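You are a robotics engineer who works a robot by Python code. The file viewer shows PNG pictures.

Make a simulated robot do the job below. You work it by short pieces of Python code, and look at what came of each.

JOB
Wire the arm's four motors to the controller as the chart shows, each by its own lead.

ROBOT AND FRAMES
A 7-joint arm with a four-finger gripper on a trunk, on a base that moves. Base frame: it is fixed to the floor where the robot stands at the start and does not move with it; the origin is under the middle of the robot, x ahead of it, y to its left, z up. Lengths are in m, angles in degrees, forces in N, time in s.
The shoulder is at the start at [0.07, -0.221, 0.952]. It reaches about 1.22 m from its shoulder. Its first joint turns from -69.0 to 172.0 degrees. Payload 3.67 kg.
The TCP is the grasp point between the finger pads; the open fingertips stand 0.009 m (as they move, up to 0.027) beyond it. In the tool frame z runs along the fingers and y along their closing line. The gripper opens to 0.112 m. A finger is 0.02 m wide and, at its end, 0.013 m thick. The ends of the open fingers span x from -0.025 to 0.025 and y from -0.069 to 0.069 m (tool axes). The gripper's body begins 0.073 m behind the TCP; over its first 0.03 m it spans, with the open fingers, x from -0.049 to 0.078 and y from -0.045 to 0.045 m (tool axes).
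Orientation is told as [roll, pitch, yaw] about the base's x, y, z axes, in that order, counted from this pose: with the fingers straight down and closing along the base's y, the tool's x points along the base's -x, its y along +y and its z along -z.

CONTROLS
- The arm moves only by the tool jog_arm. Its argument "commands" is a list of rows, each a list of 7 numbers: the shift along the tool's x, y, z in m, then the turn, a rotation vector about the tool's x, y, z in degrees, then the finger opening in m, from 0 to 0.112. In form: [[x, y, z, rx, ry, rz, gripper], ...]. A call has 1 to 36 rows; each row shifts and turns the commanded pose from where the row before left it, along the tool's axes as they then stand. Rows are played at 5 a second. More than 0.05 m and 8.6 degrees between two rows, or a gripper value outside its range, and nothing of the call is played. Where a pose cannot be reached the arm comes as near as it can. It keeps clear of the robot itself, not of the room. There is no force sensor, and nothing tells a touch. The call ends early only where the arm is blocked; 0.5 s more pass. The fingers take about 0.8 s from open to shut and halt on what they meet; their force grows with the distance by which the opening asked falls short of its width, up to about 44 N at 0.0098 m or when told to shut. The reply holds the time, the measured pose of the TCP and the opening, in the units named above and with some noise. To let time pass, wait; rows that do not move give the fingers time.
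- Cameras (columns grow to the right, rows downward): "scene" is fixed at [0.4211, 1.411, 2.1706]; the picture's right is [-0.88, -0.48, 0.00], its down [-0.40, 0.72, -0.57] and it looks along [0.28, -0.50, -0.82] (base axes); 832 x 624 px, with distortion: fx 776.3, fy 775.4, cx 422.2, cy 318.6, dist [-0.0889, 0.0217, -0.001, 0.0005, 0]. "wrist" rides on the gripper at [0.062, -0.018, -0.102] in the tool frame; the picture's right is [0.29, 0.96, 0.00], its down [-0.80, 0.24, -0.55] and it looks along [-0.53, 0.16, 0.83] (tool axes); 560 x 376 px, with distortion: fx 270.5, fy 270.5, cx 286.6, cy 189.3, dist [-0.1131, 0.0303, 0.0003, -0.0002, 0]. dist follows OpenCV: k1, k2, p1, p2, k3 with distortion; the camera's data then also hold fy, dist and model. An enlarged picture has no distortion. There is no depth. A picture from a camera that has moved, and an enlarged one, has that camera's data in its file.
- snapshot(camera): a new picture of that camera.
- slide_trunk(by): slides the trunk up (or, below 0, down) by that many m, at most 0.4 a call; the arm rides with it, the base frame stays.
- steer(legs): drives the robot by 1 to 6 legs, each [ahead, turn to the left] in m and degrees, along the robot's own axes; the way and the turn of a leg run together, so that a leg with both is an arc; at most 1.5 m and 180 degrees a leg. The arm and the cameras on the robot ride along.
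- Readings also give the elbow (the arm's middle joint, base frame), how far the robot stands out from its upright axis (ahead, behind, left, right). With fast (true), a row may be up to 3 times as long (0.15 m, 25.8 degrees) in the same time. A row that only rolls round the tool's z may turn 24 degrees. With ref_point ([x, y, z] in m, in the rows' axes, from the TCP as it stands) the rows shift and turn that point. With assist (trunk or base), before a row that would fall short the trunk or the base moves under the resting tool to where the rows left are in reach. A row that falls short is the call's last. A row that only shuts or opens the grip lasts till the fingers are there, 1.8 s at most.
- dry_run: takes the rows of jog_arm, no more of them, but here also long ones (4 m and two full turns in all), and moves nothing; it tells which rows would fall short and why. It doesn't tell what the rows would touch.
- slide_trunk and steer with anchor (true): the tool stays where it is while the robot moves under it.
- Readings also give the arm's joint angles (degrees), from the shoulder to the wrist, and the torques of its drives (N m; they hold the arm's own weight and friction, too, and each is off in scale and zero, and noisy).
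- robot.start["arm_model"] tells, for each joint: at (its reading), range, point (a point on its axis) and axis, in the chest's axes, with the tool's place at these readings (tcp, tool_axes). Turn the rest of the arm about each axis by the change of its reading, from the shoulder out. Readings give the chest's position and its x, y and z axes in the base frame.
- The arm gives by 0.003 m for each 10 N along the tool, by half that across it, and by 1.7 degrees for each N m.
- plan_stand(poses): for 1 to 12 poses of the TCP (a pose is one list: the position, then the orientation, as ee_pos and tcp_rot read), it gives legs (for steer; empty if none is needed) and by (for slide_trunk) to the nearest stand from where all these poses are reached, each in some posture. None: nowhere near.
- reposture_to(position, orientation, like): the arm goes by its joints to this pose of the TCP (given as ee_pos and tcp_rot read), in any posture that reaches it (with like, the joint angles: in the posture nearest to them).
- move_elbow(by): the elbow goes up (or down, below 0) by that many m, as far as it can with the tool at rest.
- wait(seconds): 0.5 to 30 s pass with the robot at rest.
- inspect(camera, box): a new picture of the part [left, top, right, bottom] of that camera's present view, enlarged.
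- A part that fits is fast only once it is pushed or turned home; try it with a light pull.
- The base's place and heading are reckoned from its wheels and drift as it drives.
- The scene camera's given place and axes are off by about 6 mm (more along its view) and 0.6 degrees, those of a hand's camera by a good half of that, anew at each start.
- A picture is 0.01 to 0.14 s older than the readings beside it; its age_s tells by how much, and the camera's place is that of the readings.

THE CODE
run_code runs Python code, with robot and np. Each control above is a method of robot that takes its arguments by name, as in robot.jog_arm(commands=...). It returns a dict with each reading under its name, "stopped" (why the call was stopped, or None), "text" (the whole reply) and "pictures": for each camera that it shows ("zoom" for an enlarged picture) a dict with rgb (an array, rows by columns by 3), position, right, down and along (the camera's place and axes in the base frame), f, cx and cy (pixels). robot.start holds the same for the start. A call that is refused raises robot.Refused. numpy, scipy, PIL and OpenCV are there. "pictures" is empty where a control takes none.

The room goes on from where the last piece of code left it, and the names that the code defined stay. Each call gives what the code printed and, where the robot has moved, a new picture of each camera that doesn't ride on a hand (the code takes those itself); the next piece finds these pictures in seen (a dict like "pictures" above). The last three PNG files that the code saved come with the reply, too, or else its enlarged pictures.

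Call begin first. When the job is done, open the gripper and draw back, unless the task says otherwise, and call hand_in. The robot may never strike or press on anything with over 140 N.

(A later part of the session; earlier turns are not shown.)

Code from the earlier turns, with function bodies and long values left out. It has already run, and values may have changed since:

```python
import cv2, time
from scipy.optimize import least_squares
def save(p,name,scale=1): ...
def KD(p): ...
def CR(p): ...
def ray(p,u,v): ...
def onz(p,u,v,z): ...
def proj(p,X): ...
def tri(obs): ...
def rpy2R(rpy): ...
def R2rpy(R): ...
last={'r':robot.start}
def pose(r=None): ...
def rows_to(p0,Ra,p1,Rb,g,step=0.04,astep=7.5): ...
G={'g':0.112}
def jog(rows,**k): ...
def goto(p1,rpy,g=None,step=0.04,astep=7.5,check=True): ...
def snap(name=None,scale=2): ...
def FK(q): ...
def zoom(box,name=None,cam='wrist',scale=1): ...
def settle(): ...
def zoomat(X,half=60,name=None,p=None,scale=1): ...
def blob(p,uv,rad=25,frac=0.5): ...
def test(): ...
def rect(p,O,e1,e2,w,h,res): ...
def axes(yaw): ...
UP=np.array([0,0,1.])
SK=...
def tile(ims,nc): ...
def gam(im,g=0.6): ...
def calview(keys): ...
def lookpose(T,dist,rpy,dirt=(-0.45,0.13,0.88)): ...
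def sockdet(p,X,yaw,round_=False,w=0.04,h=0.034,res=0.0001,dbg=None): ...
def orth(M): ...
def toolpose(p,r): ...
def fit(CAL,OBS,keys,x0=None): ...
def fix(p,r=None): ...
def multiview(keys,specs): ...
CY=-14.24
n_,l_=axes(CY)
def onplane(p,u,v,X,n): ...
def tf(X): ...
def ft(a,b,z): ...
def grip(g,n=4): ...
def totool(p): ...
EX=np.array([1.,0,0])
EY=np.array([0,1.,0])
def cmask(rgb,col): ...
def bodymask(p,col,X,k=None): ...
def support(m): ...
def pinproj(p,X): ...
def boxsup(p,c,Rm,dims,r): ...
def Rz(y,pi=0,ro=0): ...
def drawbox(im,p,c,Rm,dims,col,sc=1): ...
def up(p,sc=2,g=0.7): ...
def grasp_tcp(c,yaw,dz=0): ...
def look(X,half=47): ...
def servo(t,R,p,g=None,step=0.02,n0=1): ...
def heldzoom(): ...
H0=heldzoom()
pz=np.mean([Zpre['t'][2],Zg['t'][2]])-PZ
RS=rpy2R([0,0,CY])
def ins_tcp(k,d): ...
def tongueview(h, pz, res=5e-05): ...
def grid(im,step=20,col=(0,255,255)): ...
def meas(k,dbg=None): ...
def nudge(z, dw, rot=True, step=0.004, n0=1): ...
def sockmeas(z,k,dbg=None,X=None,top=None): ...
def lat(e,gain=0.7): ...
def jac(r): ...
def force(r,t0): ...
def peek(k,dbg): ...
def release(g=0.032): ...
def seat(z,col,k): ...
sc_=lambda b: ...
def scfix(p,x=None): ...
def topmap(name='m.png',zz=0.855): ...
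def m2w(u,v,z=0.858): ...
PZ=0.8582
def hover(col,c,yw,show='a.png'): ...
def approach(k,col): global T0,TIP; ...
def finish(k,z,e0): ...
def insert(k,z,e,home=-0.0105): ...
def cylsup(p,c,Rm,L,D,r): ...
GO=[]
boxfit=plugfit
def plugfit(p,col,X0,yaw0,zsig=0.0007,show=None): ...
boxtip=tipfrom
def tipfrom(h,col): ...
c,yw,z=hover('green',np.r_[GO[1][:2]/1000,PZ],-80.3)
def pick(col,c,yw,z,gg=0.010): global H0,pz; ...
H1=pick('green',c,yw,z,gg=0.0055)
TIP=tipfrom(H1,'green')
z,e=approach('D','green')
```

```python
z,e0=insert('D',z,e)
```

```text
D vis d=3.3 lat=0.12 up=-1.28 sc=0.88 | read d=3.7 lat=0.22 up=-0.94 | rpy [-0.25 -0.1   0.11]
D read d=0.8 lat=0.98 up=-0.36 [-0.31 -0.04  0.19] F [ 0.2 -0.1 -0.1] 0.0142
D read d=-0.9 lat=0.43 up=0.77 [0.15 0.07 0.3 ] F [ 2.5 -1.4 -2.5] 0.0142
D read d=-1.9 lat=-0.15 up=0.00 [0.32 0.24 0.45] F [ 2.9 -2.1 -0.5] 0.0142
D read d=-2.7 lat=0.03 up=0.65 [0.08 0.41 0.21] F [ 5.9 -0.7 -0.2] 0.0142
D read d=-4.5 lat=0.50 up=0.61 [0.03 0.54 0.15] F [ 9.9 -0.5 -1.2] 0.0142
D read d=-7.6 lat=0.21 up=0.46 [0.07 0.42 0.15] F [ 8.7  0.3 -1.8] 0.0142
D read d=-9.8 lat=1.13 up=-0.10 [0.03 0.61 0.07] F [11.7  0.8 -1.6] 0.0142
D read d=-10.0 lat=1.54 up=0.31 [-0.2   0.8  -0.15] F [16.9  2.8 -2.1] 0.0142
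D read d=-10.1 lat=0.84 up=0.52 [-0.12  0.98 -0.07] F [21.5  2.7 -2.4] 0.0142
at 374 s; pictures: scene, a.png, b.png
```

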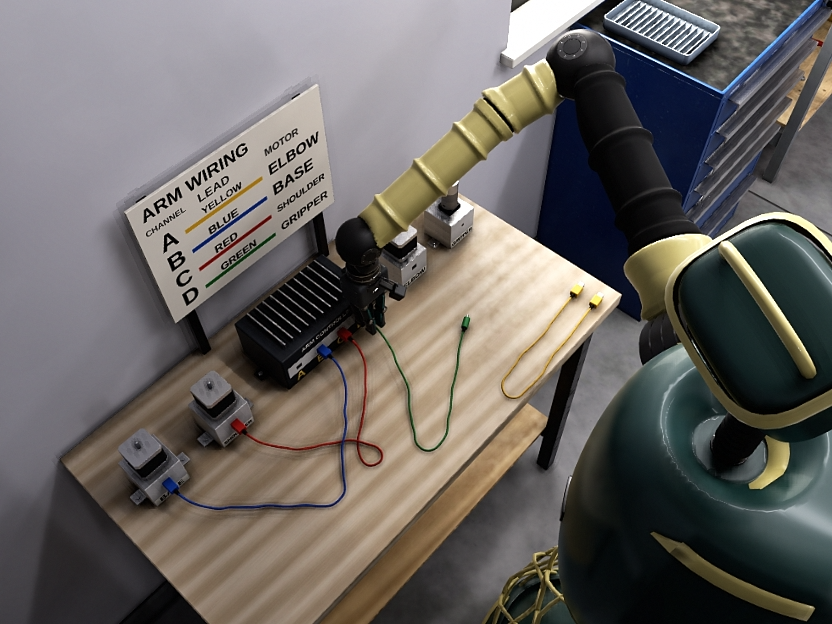

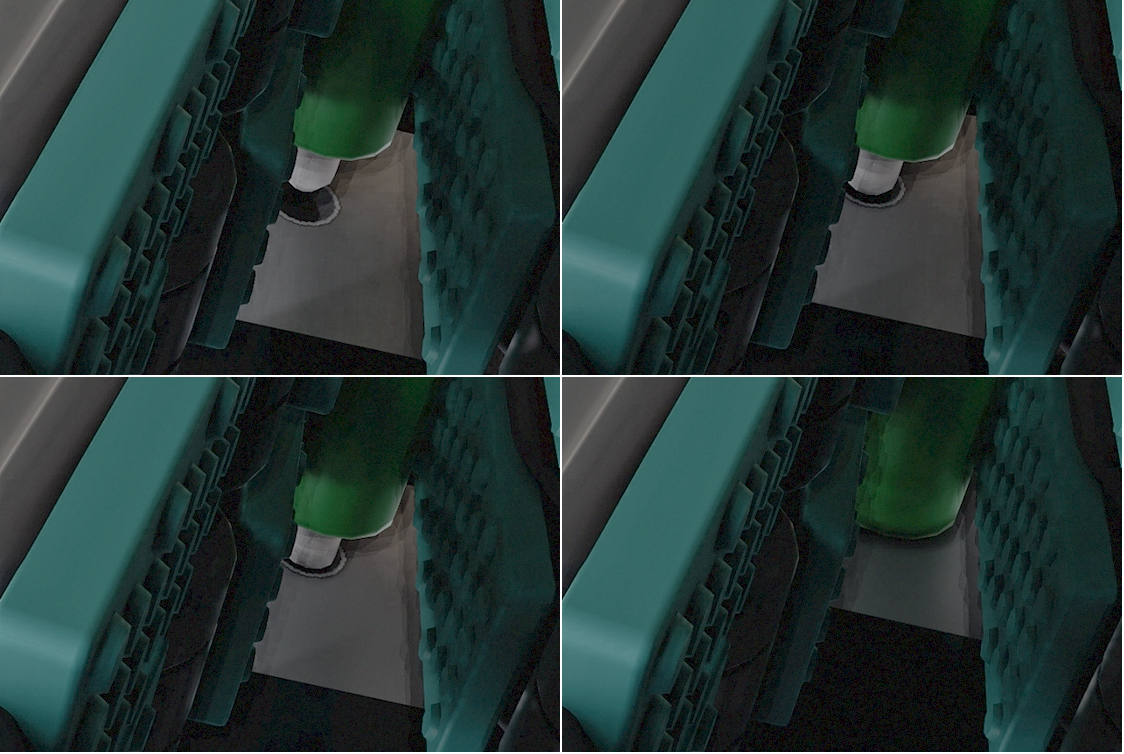

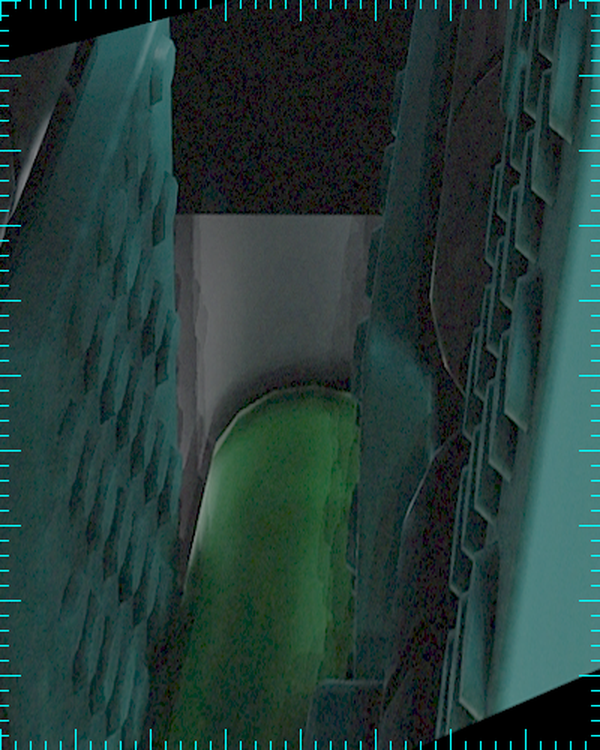

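```python
if finish('D',z,e0):
    release(0.030);settle()
    p,z=look(SK['D']-0.015*n_,70);save(up(z),'c.png')
    im=topmap()
```

```text
D read d=-9.3 lat=0.82 up=0.17 [-0.05  0.74 -0.06] F [16.2  1.5 -3.5] 0.0142
D read d=-10.1 lat=0.92 up=0.11 [-0.18  0.4  -0.09] F [ 7.   3.2 -1.8] 0.0142
D read d=-10.0 lat=0.78 up=0.58 [-0.19  0.16 -0.1 ] F [ 3.8  3.4 -1.6] 0.0142
D read d=-9.3 lat=1.15 up=0.30 [ 0.    0.2  -0.12] F [-0.3  2.1 -1.3] 0.0142
D read d=-9.5 lat=1.39 up=0.29 [-0.04  0.19  0.06] F [-2.2  0.4 -0.2] 0.0142
D read d=-9.5 lat=1.43 up=0.29 [-0.08  0.23 -0.02] F [-4.7  0.5  2.2] 0.0142
held under pull: True
D read d=-9.2 lat=0.76 up=0.85 [0.05 0.57 0.07] F [ 7.8 -0.9  0.7] 0.0137
D read d=-9.9 lat=1.26 up=0.84 [-0.06  0.84 -0.02] F [12.8  0.6  0.9] 0.0137
D read d=-9.7 lat=0.58 up=0.15 [-0.09  0.35 -0.08] F [3.2 1.3 0.5] 0.0137
at 387 s; pictures: scene, c.png, m.png
```

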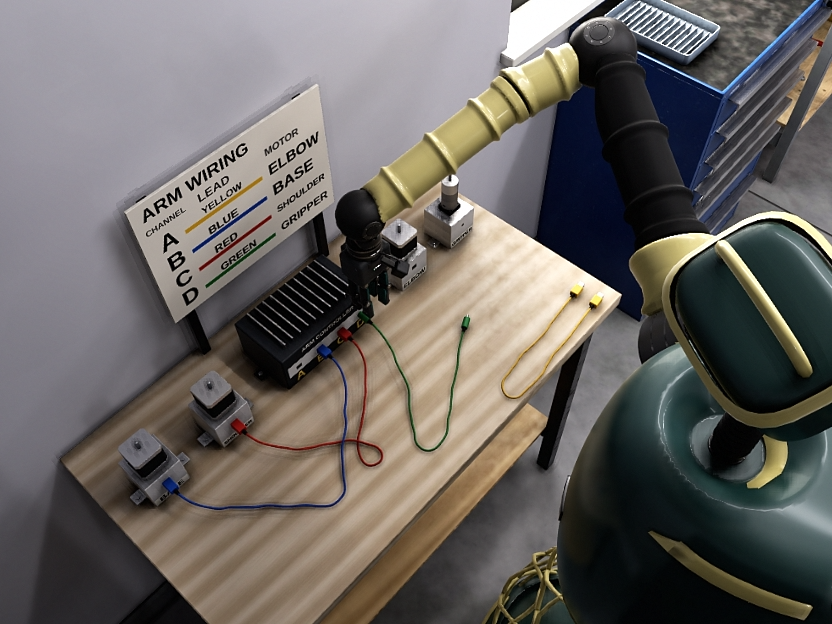

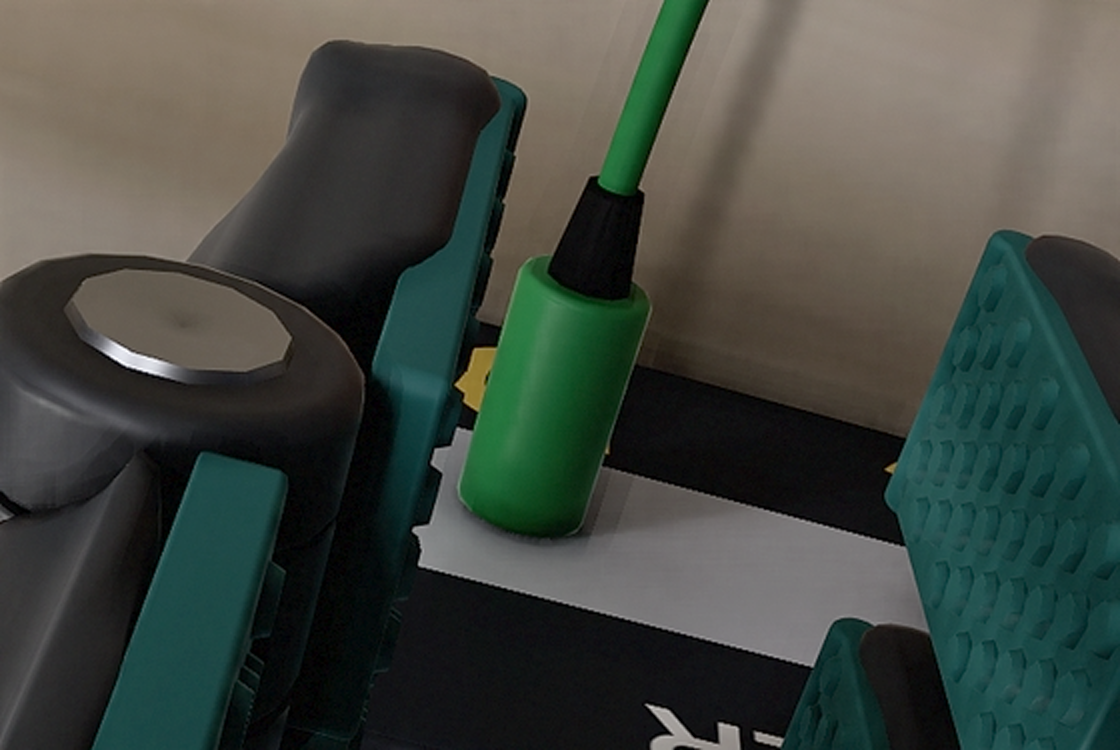

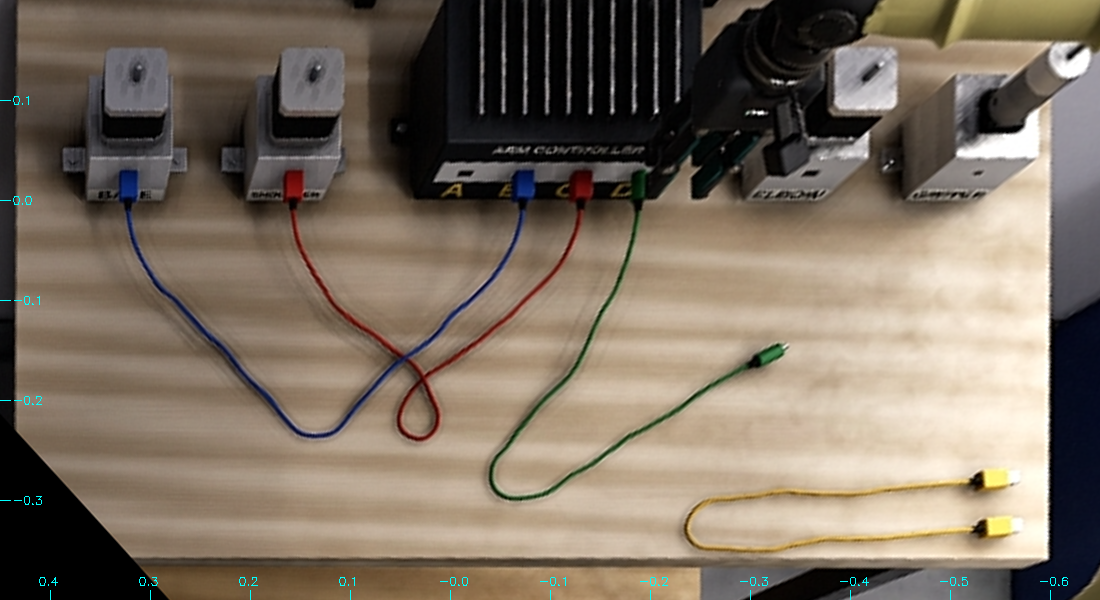

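```python
GX,GZ=-0.0208,0.0203
goto(ft(-0.11,-0.2,1.01),RS)
c,yw,z=hover('green',m2w(769,356),CY-63)
```

```text
[0.7931 0.5378 0.8582] -77.41 0.5
[132.2, 91.6, 28.1, 134.0, -104.8, -76.7, 133.1] [0.4984, 0.1917, 1.2521]
[0.7932 0.5381 0.8584] -77.54 1.13 [-0.0218  0.0014  0.0548]
at 393 s; pictures: scene, a.png, b.png
```

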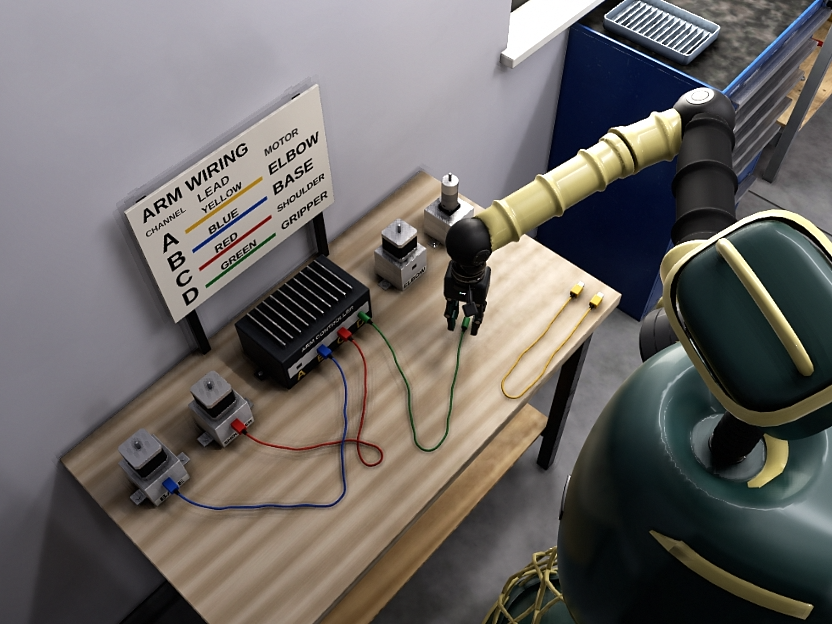

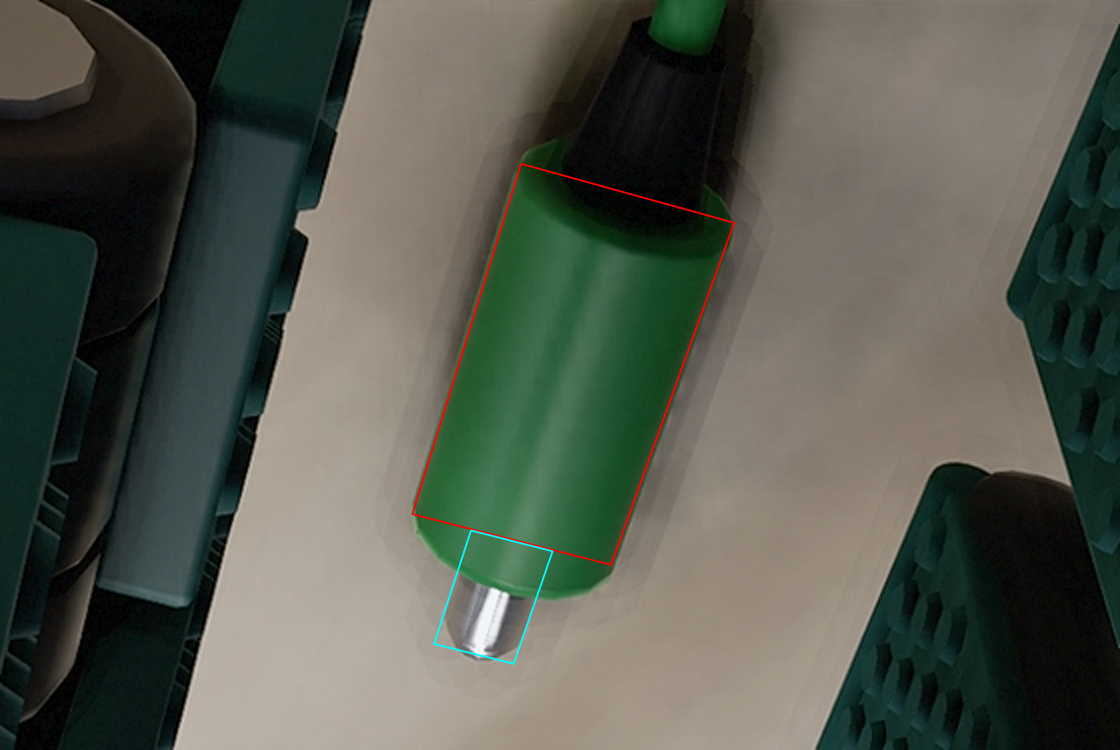

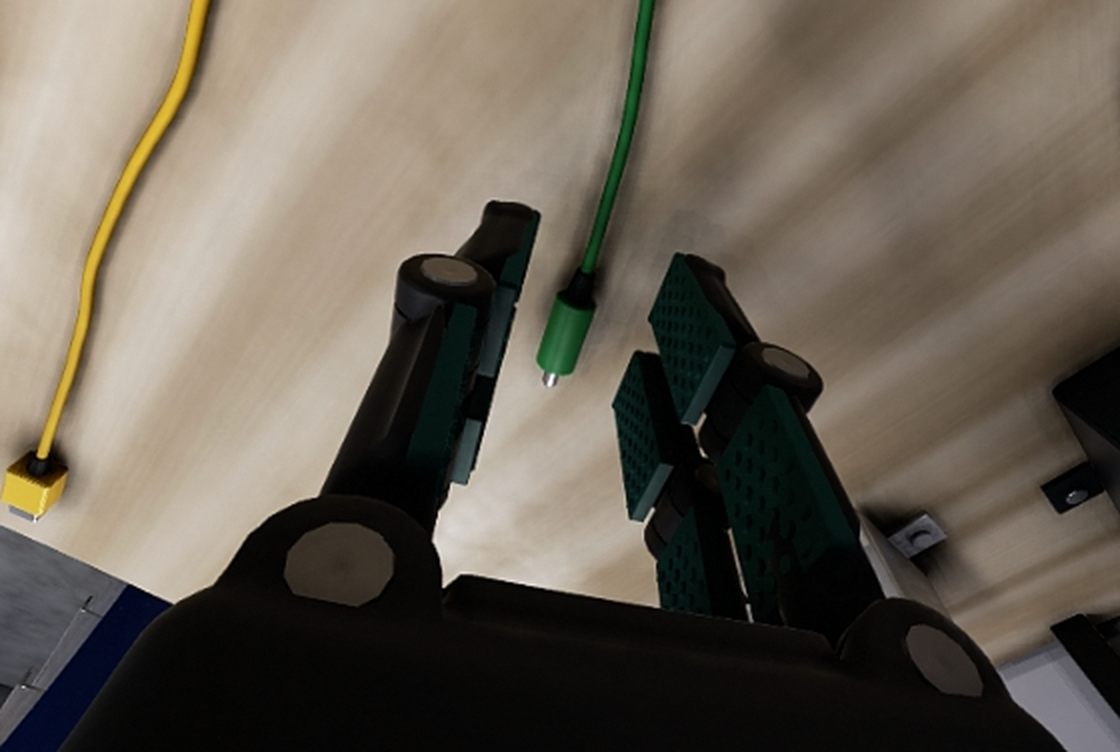

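```python
H1=pick('green',c,yw,z,gg=0.0055);TIP=tipfrom(H1,'green');print(TIP,tipfrom(H0,'green'))
if abs(TIP[0]-tipfrom(H0,'green')[0])<0.0007:
    if goto(ins_tcp('G',0.05),RS,step=0.0055,astep=2.5):
        print(settle()['text'])
        z,e=approach('G','green');p=snap('b.png')
        save(robot.inspect(camera='scene',box=[400,130,540,270])['pictures']['zoom'],'c.png')
```

```text
plug in tool [-0.0209 -0.0006  0.02  ] [  0.0326   0.1131 -77.7163] [16.2, -21.79, 14.43, 4.46, 0.03, 0.11, -0.01]
gap 0.0134 pz 0.01968856479141312 [15.63, -21.95, 15.5, 4.48, -0.01, 0.07, -0.14]
0.0134 [15.56, -22.36, 15.74, 3.5, 0.01, 0.15, 0.02]
0.0134 [16.23, -21.95, 15.53, 4.12, -0.15, 0.24, 0.01]
0.0134 [16.19, -22.0, 15.36, 4.05, 0.06, 0.1, 0.05]
[-0.0435 -0.0004  0.0197] [-0.0435 -0.0004  0.0197]
time_s: 411.7
ee_pos: [0.8155, 0.3487, 0.9197]
tcp_rot: [-0.1, 0.3, -14.2]
finger_gap: 0.0139
joint angles: [128.4, 110.8, 45.9, 118.0, -104.7, -89.7, 37.6]
joint torques: [7.56, -24.59, 18.6, 4.13, 0.13, 0.0, 0.05]
elbow: [0.3611, 0.1922, 1.1548]
trunk travel left (down, up): [-0.722, 0.118]
robot x, y, heading: [0.2629, 0.9041, 11.1]
stands out: [0.487, 0.28, 0.3, 0.799]
chest position: [0.2613, 0.9015, 1.2762]
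chest axes: [[0.9814, 0.192, -0.0001], [-0.192, 0.9814, 0.0008], [0.0002, -0.0007, 1.0]]
tip [-0.0435 -0.0004  0.0197] [-0.0435 -0.0004  0.0197]
G vis d=27.9 lat=-2.02 up=-0.72 sc=0.98 | read d=27.6 lat=-0.80 up=-0.85 | rpy [-0.12 -0.17  0.02]
G vis d=16.6 lat=1.06 up=0.35 sc=0.99 | read d=17.2 lat=1.65 up=1.10 | rpy [0.35 0.16 0.08]
G vis d=12.4 lat=-0.66 up=-0.83 sc=0.92 | read d=12.4 lat=-0.81 up=-0.85 | rpy [0.29 0.22 0.14]
G vis d=8.3 lat=-0.29 up=-0.08 sc=0.96 | read d=8.1 lat=0.48 up=-0.10 | rpy [0.36 0.23 0.07]
G vis d=4.9 lat=-0.01 up=-0.86 sc=0.97 | read d=4.6 lat=0.13 up=-1.07 | rpy [0.34 0.22 0.15]
at 419 s; pictures: scene, a.png, b.png, c.png
```

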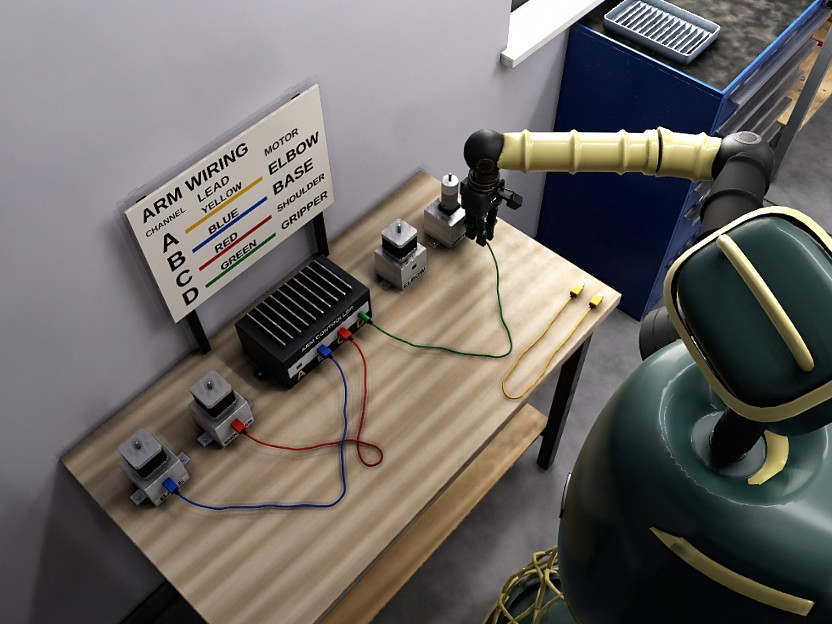

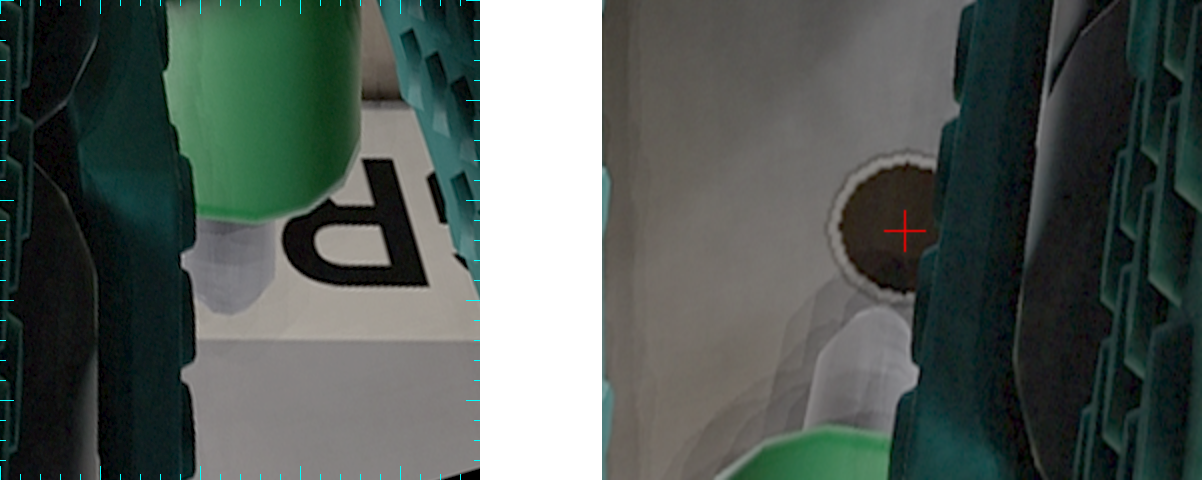

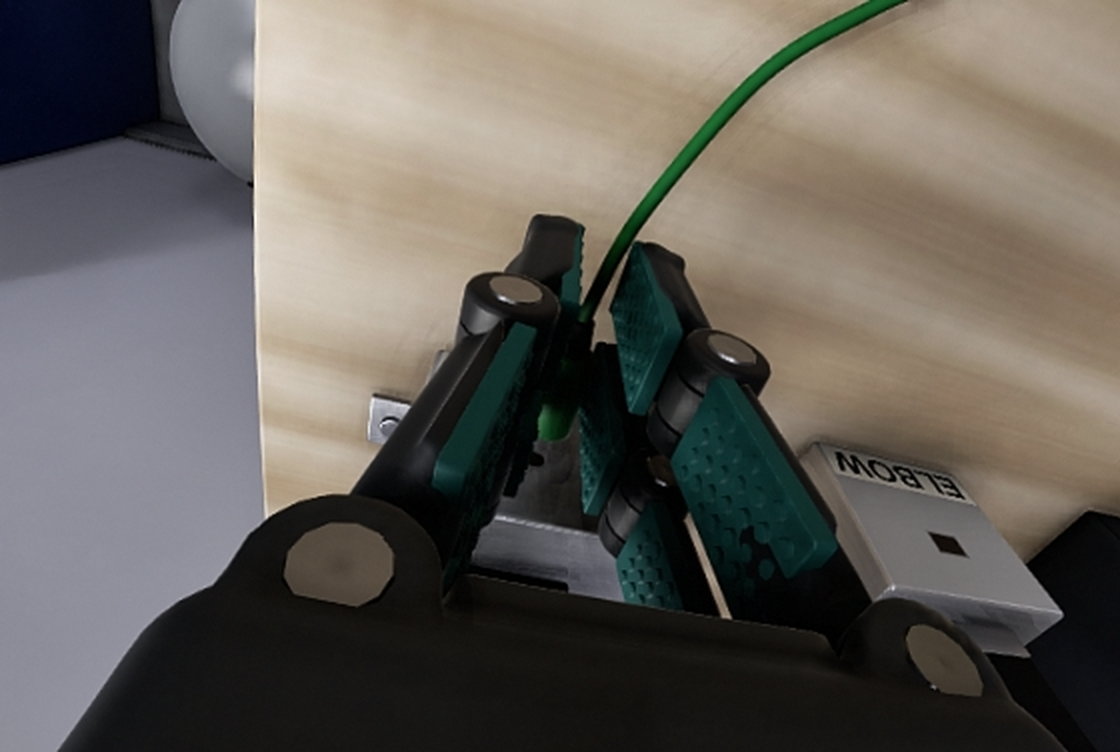

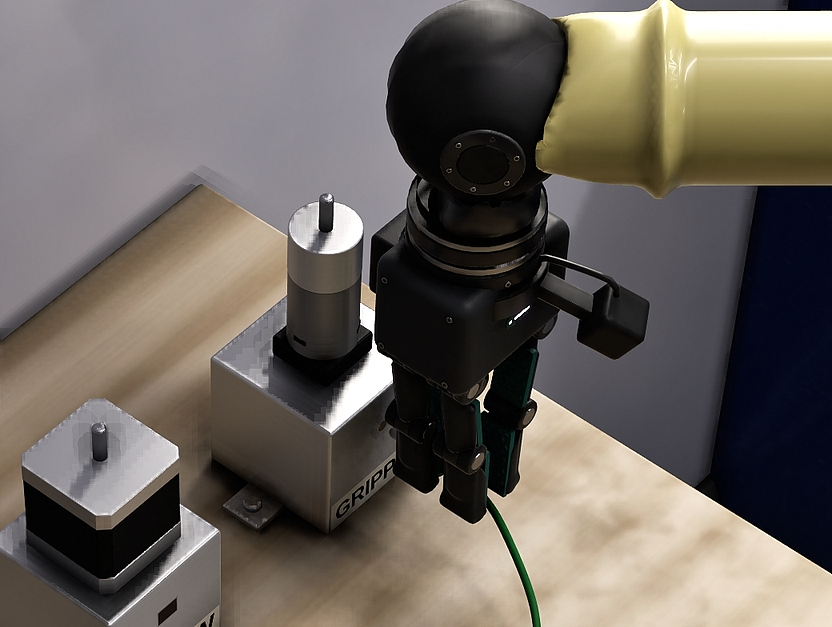

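```python
z,e0=insert('G',z,e)
save(robot.inspect(camera='scene',box=[400,130,540,270])['pictures']['zoom'],'c.png')
```

```text
G vis d=4.7 lat=-0.57 up=0.03 sc=0.97 | read d=5.0 lat=0.32 up=0.43 | rpy [0.31 0.17 0.11]
G read d=0.6 lat=0.32 up=0.63 [0.42 0.14 0.15] F [ 0.1 -0.2  0.6] 0.0137
G read d=-1.3 lat=0.37 up=0.43 [0.21 0.12 0.08] F [ 2.5  2.6 -1.5] 0.014
G read d=-2.5 lat=0.20 up=0.73 [0.3  0.25 0.01] F [2.  1.3 2.1] 0.014
G read d=-4.5 lat=0.50 up=1.09 [ 0.2   0.29 -0.25] F [ 4.9  3.5 -0.5] 0.014
G read d=-5.8 lat=0.43 up=0.34 [ 0.17  0.72 -0.17] F [9.5 4.4 1.8] 0.014
G read d=-9.4 lat=0.85 up=0.57 [0.18 0.46 0.08] F [ 9.2  1.1 -0.1] 0.014
G read d=-10.9 lat=0.44 up=0.79 [0.15 0.51 0.02] F [11.7  1.7 -1.9] 0.014
G read d=-10.9 lat=0.33 up=0.99 [0.2  0.76 0.1 ] F [16.6  0.6 -0.2] 0.0137
G read d=-10.6 lat=0.17 up=0.92 [ 0.16  1.09 -0.03] F [22.6  3.  -1.7] 0.0137
at 429 s; pictures: scene, a.png, b.png, c.png
```

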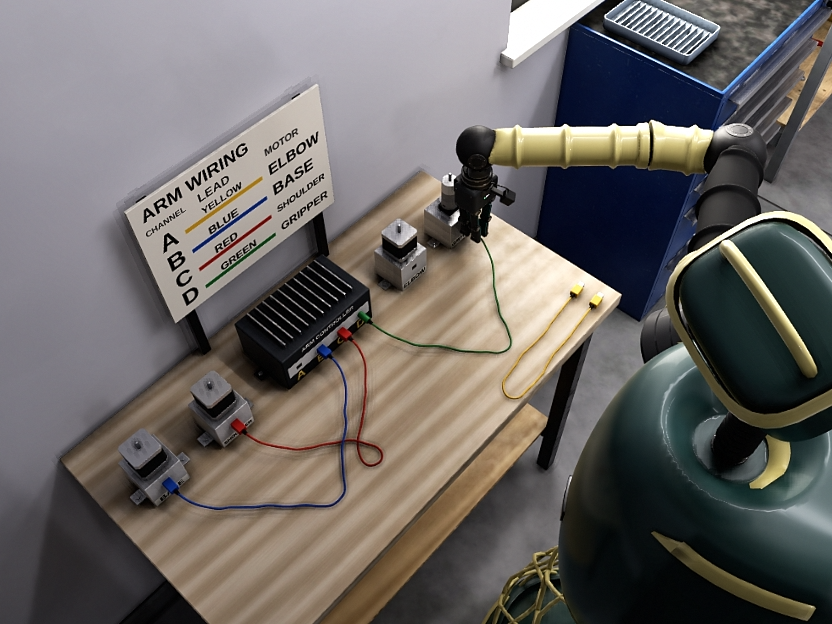

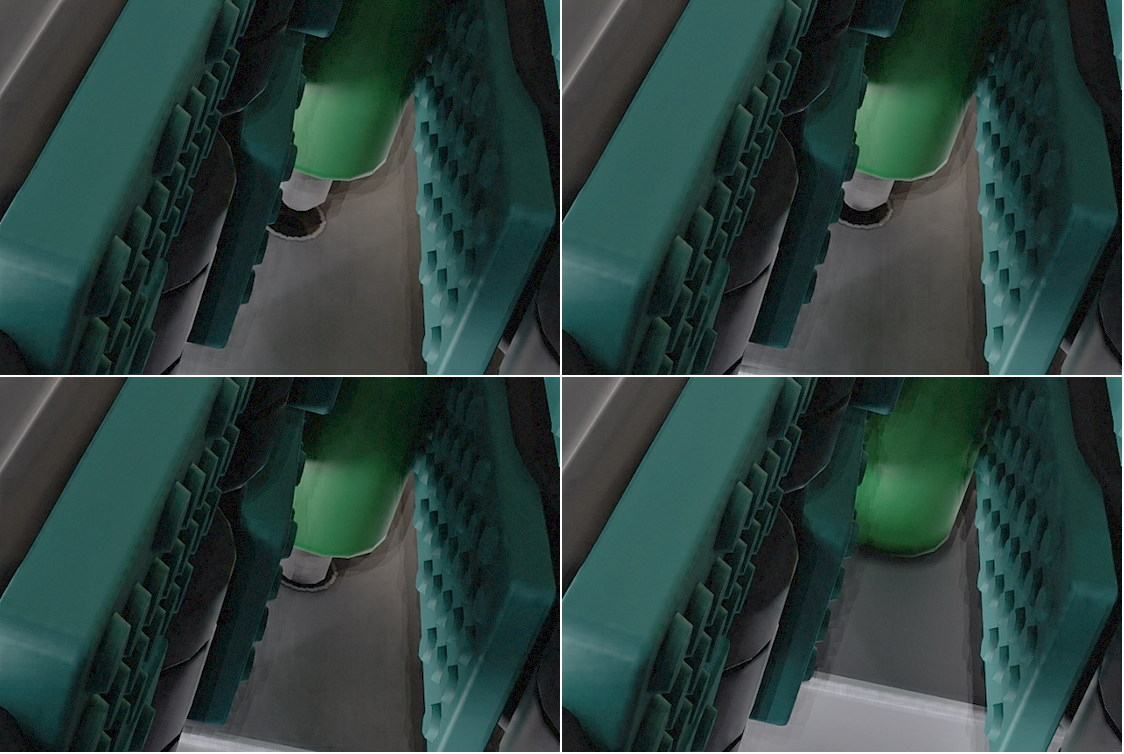

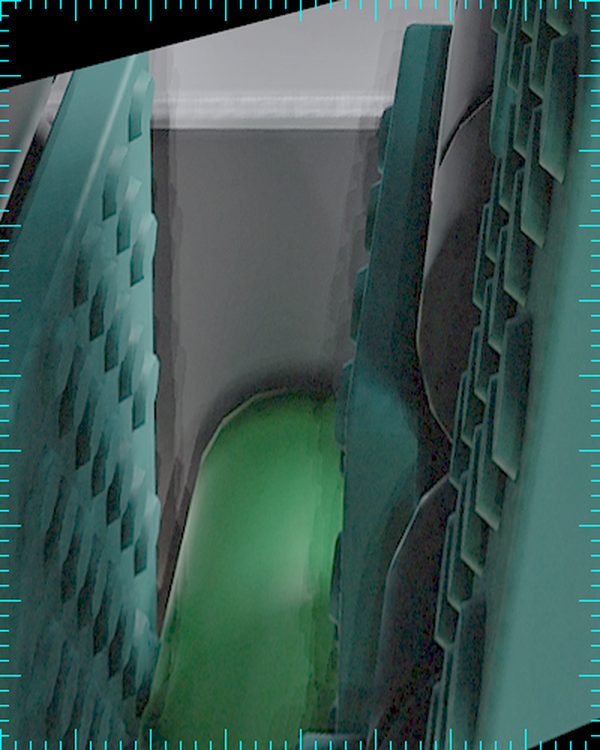

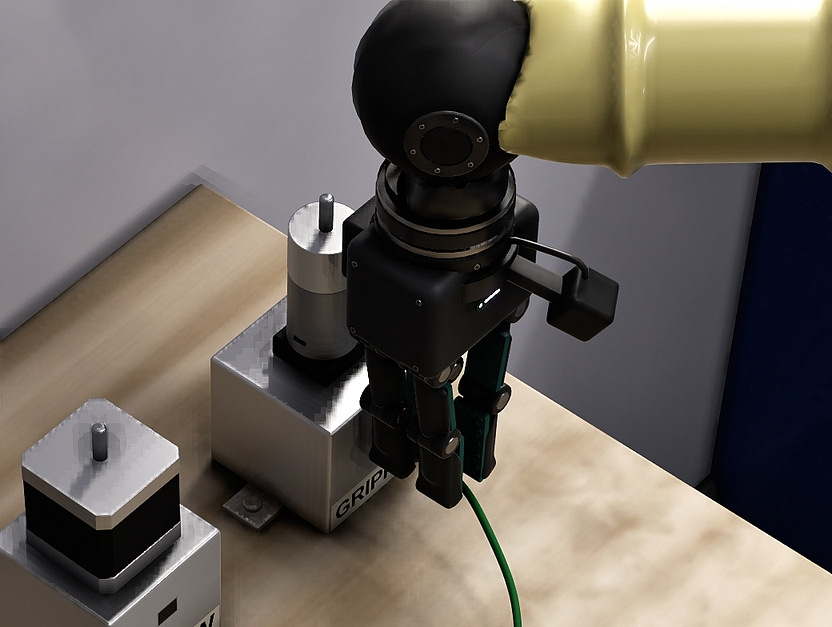

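```python
if finish('G',z,e0):
    release(0.030);settle()
    p,z=look(SK['G']-0.015*n_,70);save(up(z),'c.png')
    goto(ft(-0.12,-0.49,1.01),RS)
    GX,GZ=-0.0178,0.0208
    YP=[m2w(994,479),m2w(997,527)];yy=CY-87
    for X in YP:
        p,R=pose();t1=grasp_tcp(X,yy,0.12);R1=rpy2R([0,0,yy])
        rows=rows_to(p,R,t1,R1,0.034)+rows_to(t1,R1,grasp_tcp(X,yy,0),R1,0.034)
        print(X,robot.dry_run(commands=rows)['text'])
    print(last['r']['text']);im=topmap()
```

```text
G read d=-10.6 lat=-0.19 up=0.58 [ 0.11  0.78 -0.12] F [16.8  4.6 -3.8] 0.0137
G read d=-11.0 lat=0.18 up=1.23 [ 0.13  0.43 -0.05] F [ 8.4  3.3 -2.8] 0.0137
G read d=-10.4 lat=-0.08 up=0.73 [ 0.24  0.21 -0.01] F [1.7 2.5 0.5] 0.0137
G read d=-10.2 lat=-0.09 up=0.98 [ 0.23  0.08 -0.01] F [-2.9  2.   0.6] 0.0137
held under pull: True
G read d=-10.5 lat=0.58 up=1.22 [-0.01  0.92 -0.29] F [12.   5.6  2. ] 0.0137
G read d=-10.3 lat=-0.31 up=0.73 [0.19 0.35 0.02] F [1.6 3.4 1.3] 0.0137
[0.6211 0.3477 0.858 ] every row is in reach
[0.5739 0.3566 0.858 ] every row is in reach
time_s: 440.4
ee_pos: [0.7882, 0.3608, 1.0075]
tcp_rot: [0.0, -0.1, -14.1]
finger_gap: 0.0297
joint angles: [130.4, 113.8, 55.9, 124.2, -100.9, -101.4, 39.3]
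joint torques: [5.6, -25.92, 16.08, 3.54, -0.01, 0.04, -0.06]
elbow: [0.3451, 0.1961, 1.143]
joints allow a turn about the tool's z of: [130.0, -210.0]
trunk travel left (down, up): [-0.722, 0.118]
robot x, y, heading: [0.263, 0.9042, 11.1]
stands out: [0.463, 0.28, 0.3, 0.794]
chest position: [0.2625, 0.9013, 1.276]
chest axes: [[0.9813, 0.1926, -0.0004], [-0.1926, 0.9813, 0.0024], [0.0008, -0.0023, 1.0]]
at 440 s; pictures: scene, c.png, m.png
```

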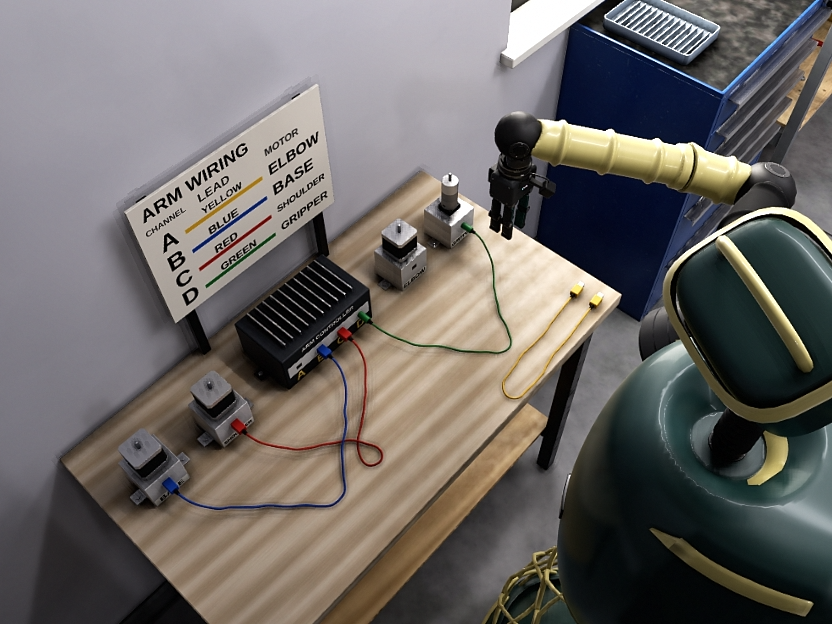

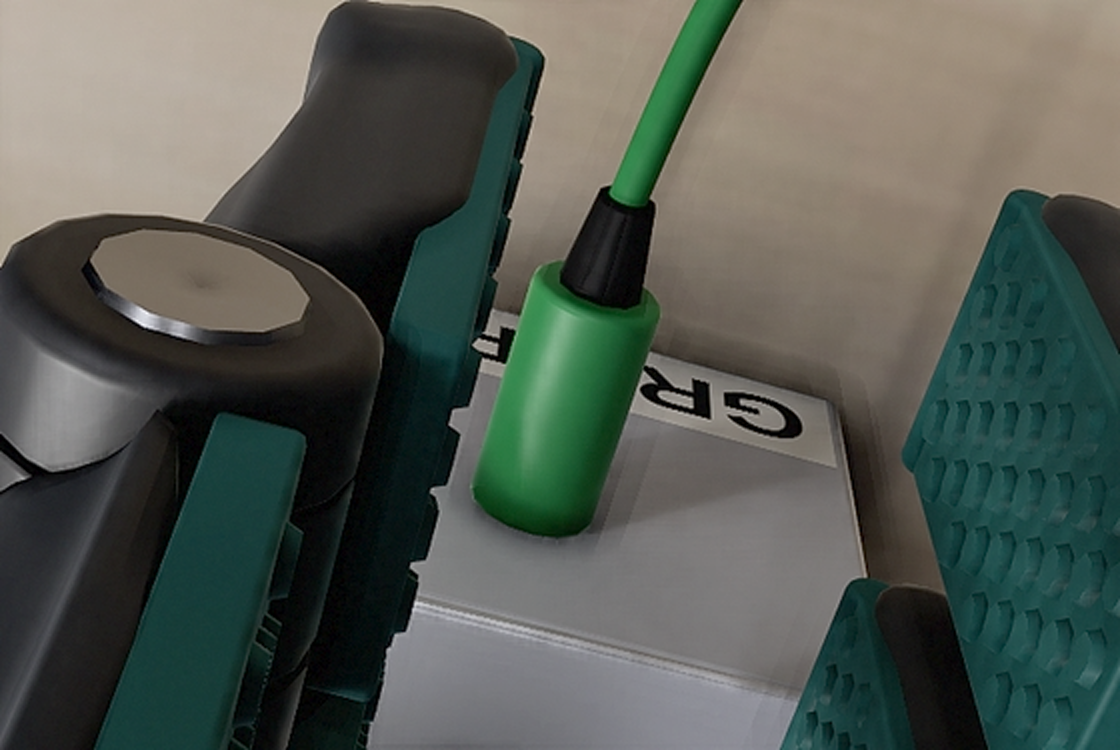

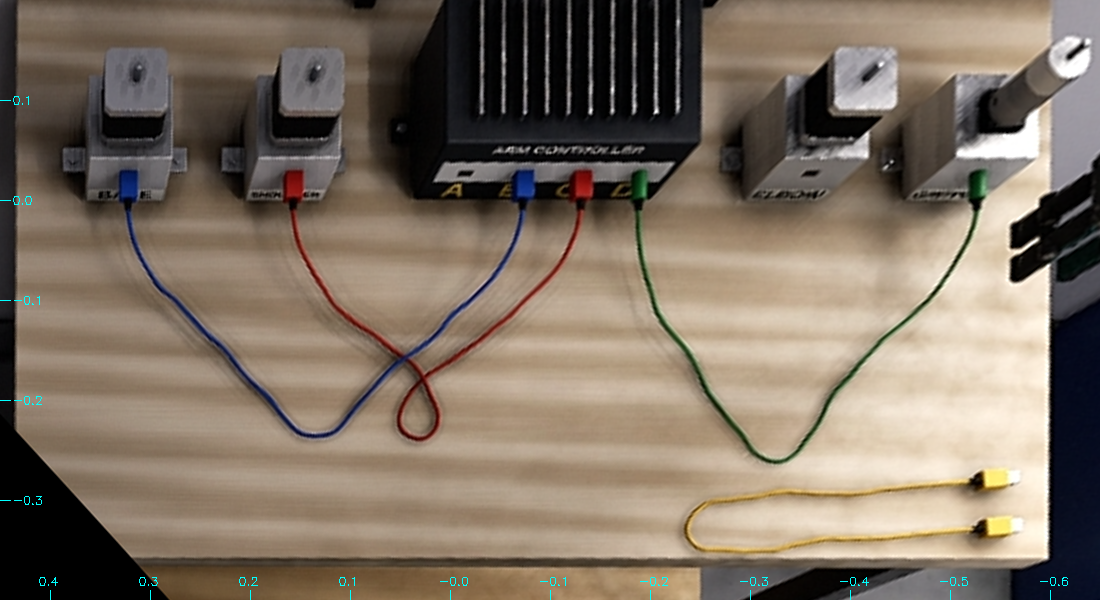

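```python
c,yw,z=hover('yellow',YP[0],yy);print(last['r']['text'])
```

```text
[0.6179 0.3525 0.8582] -100.17 0.57
[107.1, 130.9, 60.8, 136.9, -109.4, -87.4, 120.8] [0.1619, 0.2344, 1.1677]
[0.6187 0.3518 0.8577] -99.88 0.58 [-0.0198 -0.0003  0.0559]
time_s: 446.3
ee_pos: [0.6226, 0.3695, 0.9135]
tcp_rot: [-0.1, 0.0, -100.4]
finger_gap: 0.0339
joint angles: [107.1, 130.9, 60.8, 136.9, -109.4, -87.4, 120.8]
joint torques: [-8.08, -9.88, 15.25, 6.28, 0.04, 0.19, 0.03]
elbow: [0.1619, 0.2344, 1.1677]
trunk travel left (down, up): [-0.722, 0.118]
robot x, y, heading: [0.2629, 0.9042, 11.1]
stands out: [0.299, 0.308, 0.3, 0.725]
chest position: [0.2619, 0.9023, 1.2779]
chest axes: [[0.9814, 0.192, 0.0], [-0.192, 0.9814, 0.0006], [0.0001, -0.0006, 1.0]]
at 446 s; pictures: scene, a.png, b.png
```

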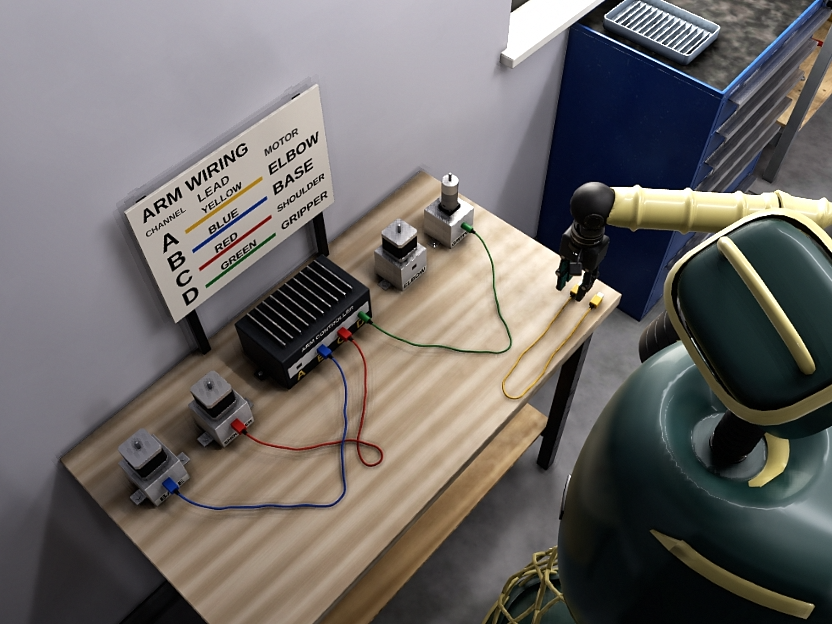

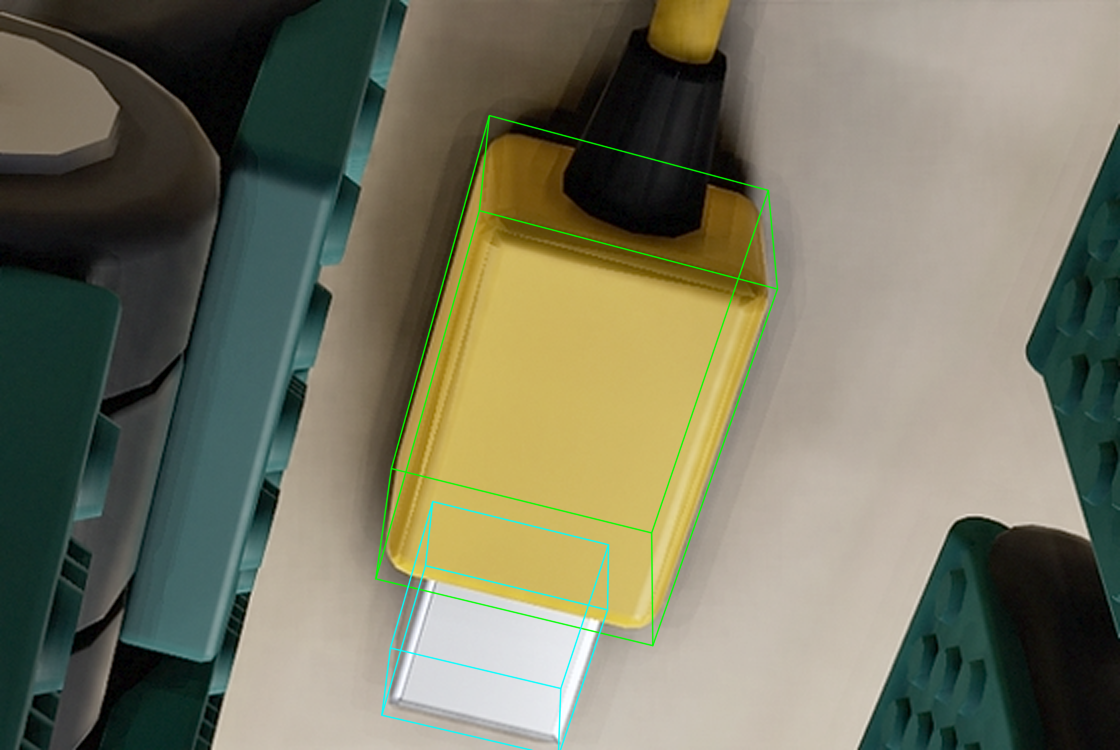

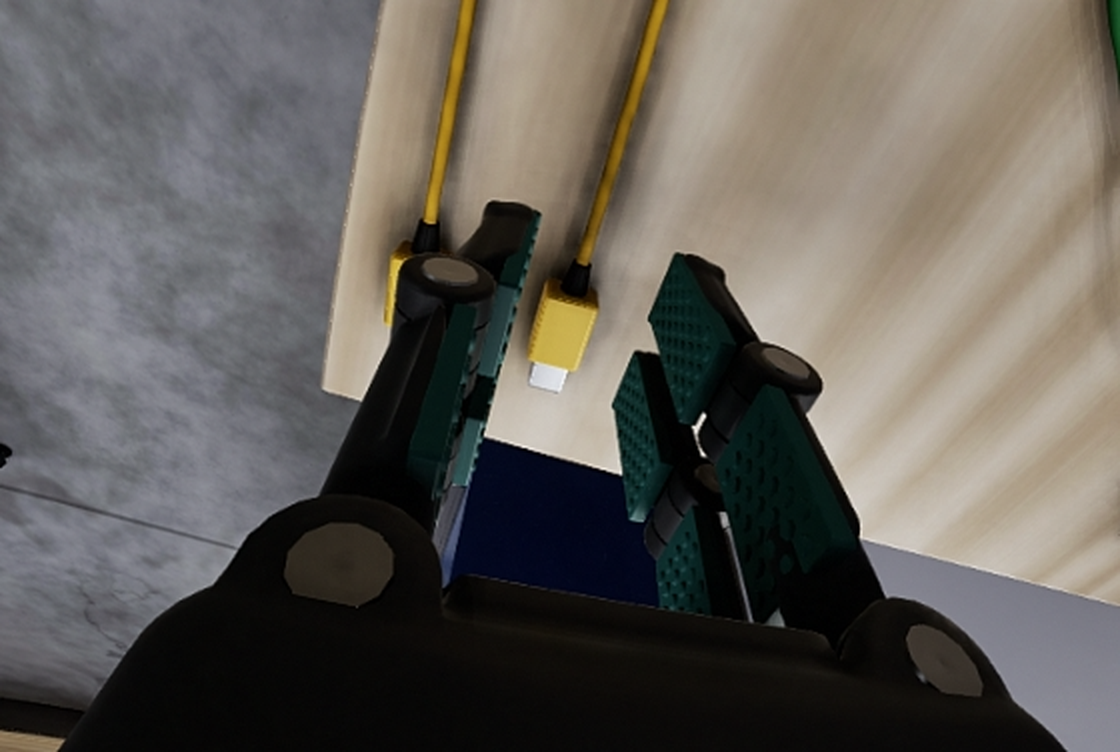

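```python
H1=pick('yellow',c,yw,z);TIP=tipfrom(H1,'yellow');print(TIP,tipfrom(H0,'yellow'))
if abs(TIP[0]-tipfrom(H0,'yellow')[0])<0.0007:
    goto(ft(-0.20,-0.48,0.965),[0,0,CY-68],step=0.006,astep=2.5)
    goto(ft(-0.13,-0.38,0.985),[0,0,CY-40],step=0.007,astep=2.5);settle();print(tipfrom(heldzoom(),'yellow'))
    snap('b.png')
```

```text
plug in tool [-0.0186  0.0009  0.0208] [ -0.0722   0.1093 -99.8536] [-7.84, -10.2, 15.59, 6.55, 0.06, 0.12, -0.08]
gap 0.018 pz 0.020981969465587613 [-7.77, -9.85, 15.55, 6.14, 0.13, 0.04, -0.03]
0.018 [-8.69, -10.0, 15.14, 5.89, 0.03, 0.16, -0.08]
0.018 [-8.29, -8.81, 14.27, 6.37, 0.06, 0.11, 0.04]
0.018 [-8.13, -10.0, 15.28, 5.2, 0.08, 0.08, -0.02]
[-0.0423 -0.0004  0.021 ] [-0.0423 -0.0004  0.021 ]
[-0.0422 -0.0004  0.021 ]
at 464 s; pictures: scene, a.png, b.png
```

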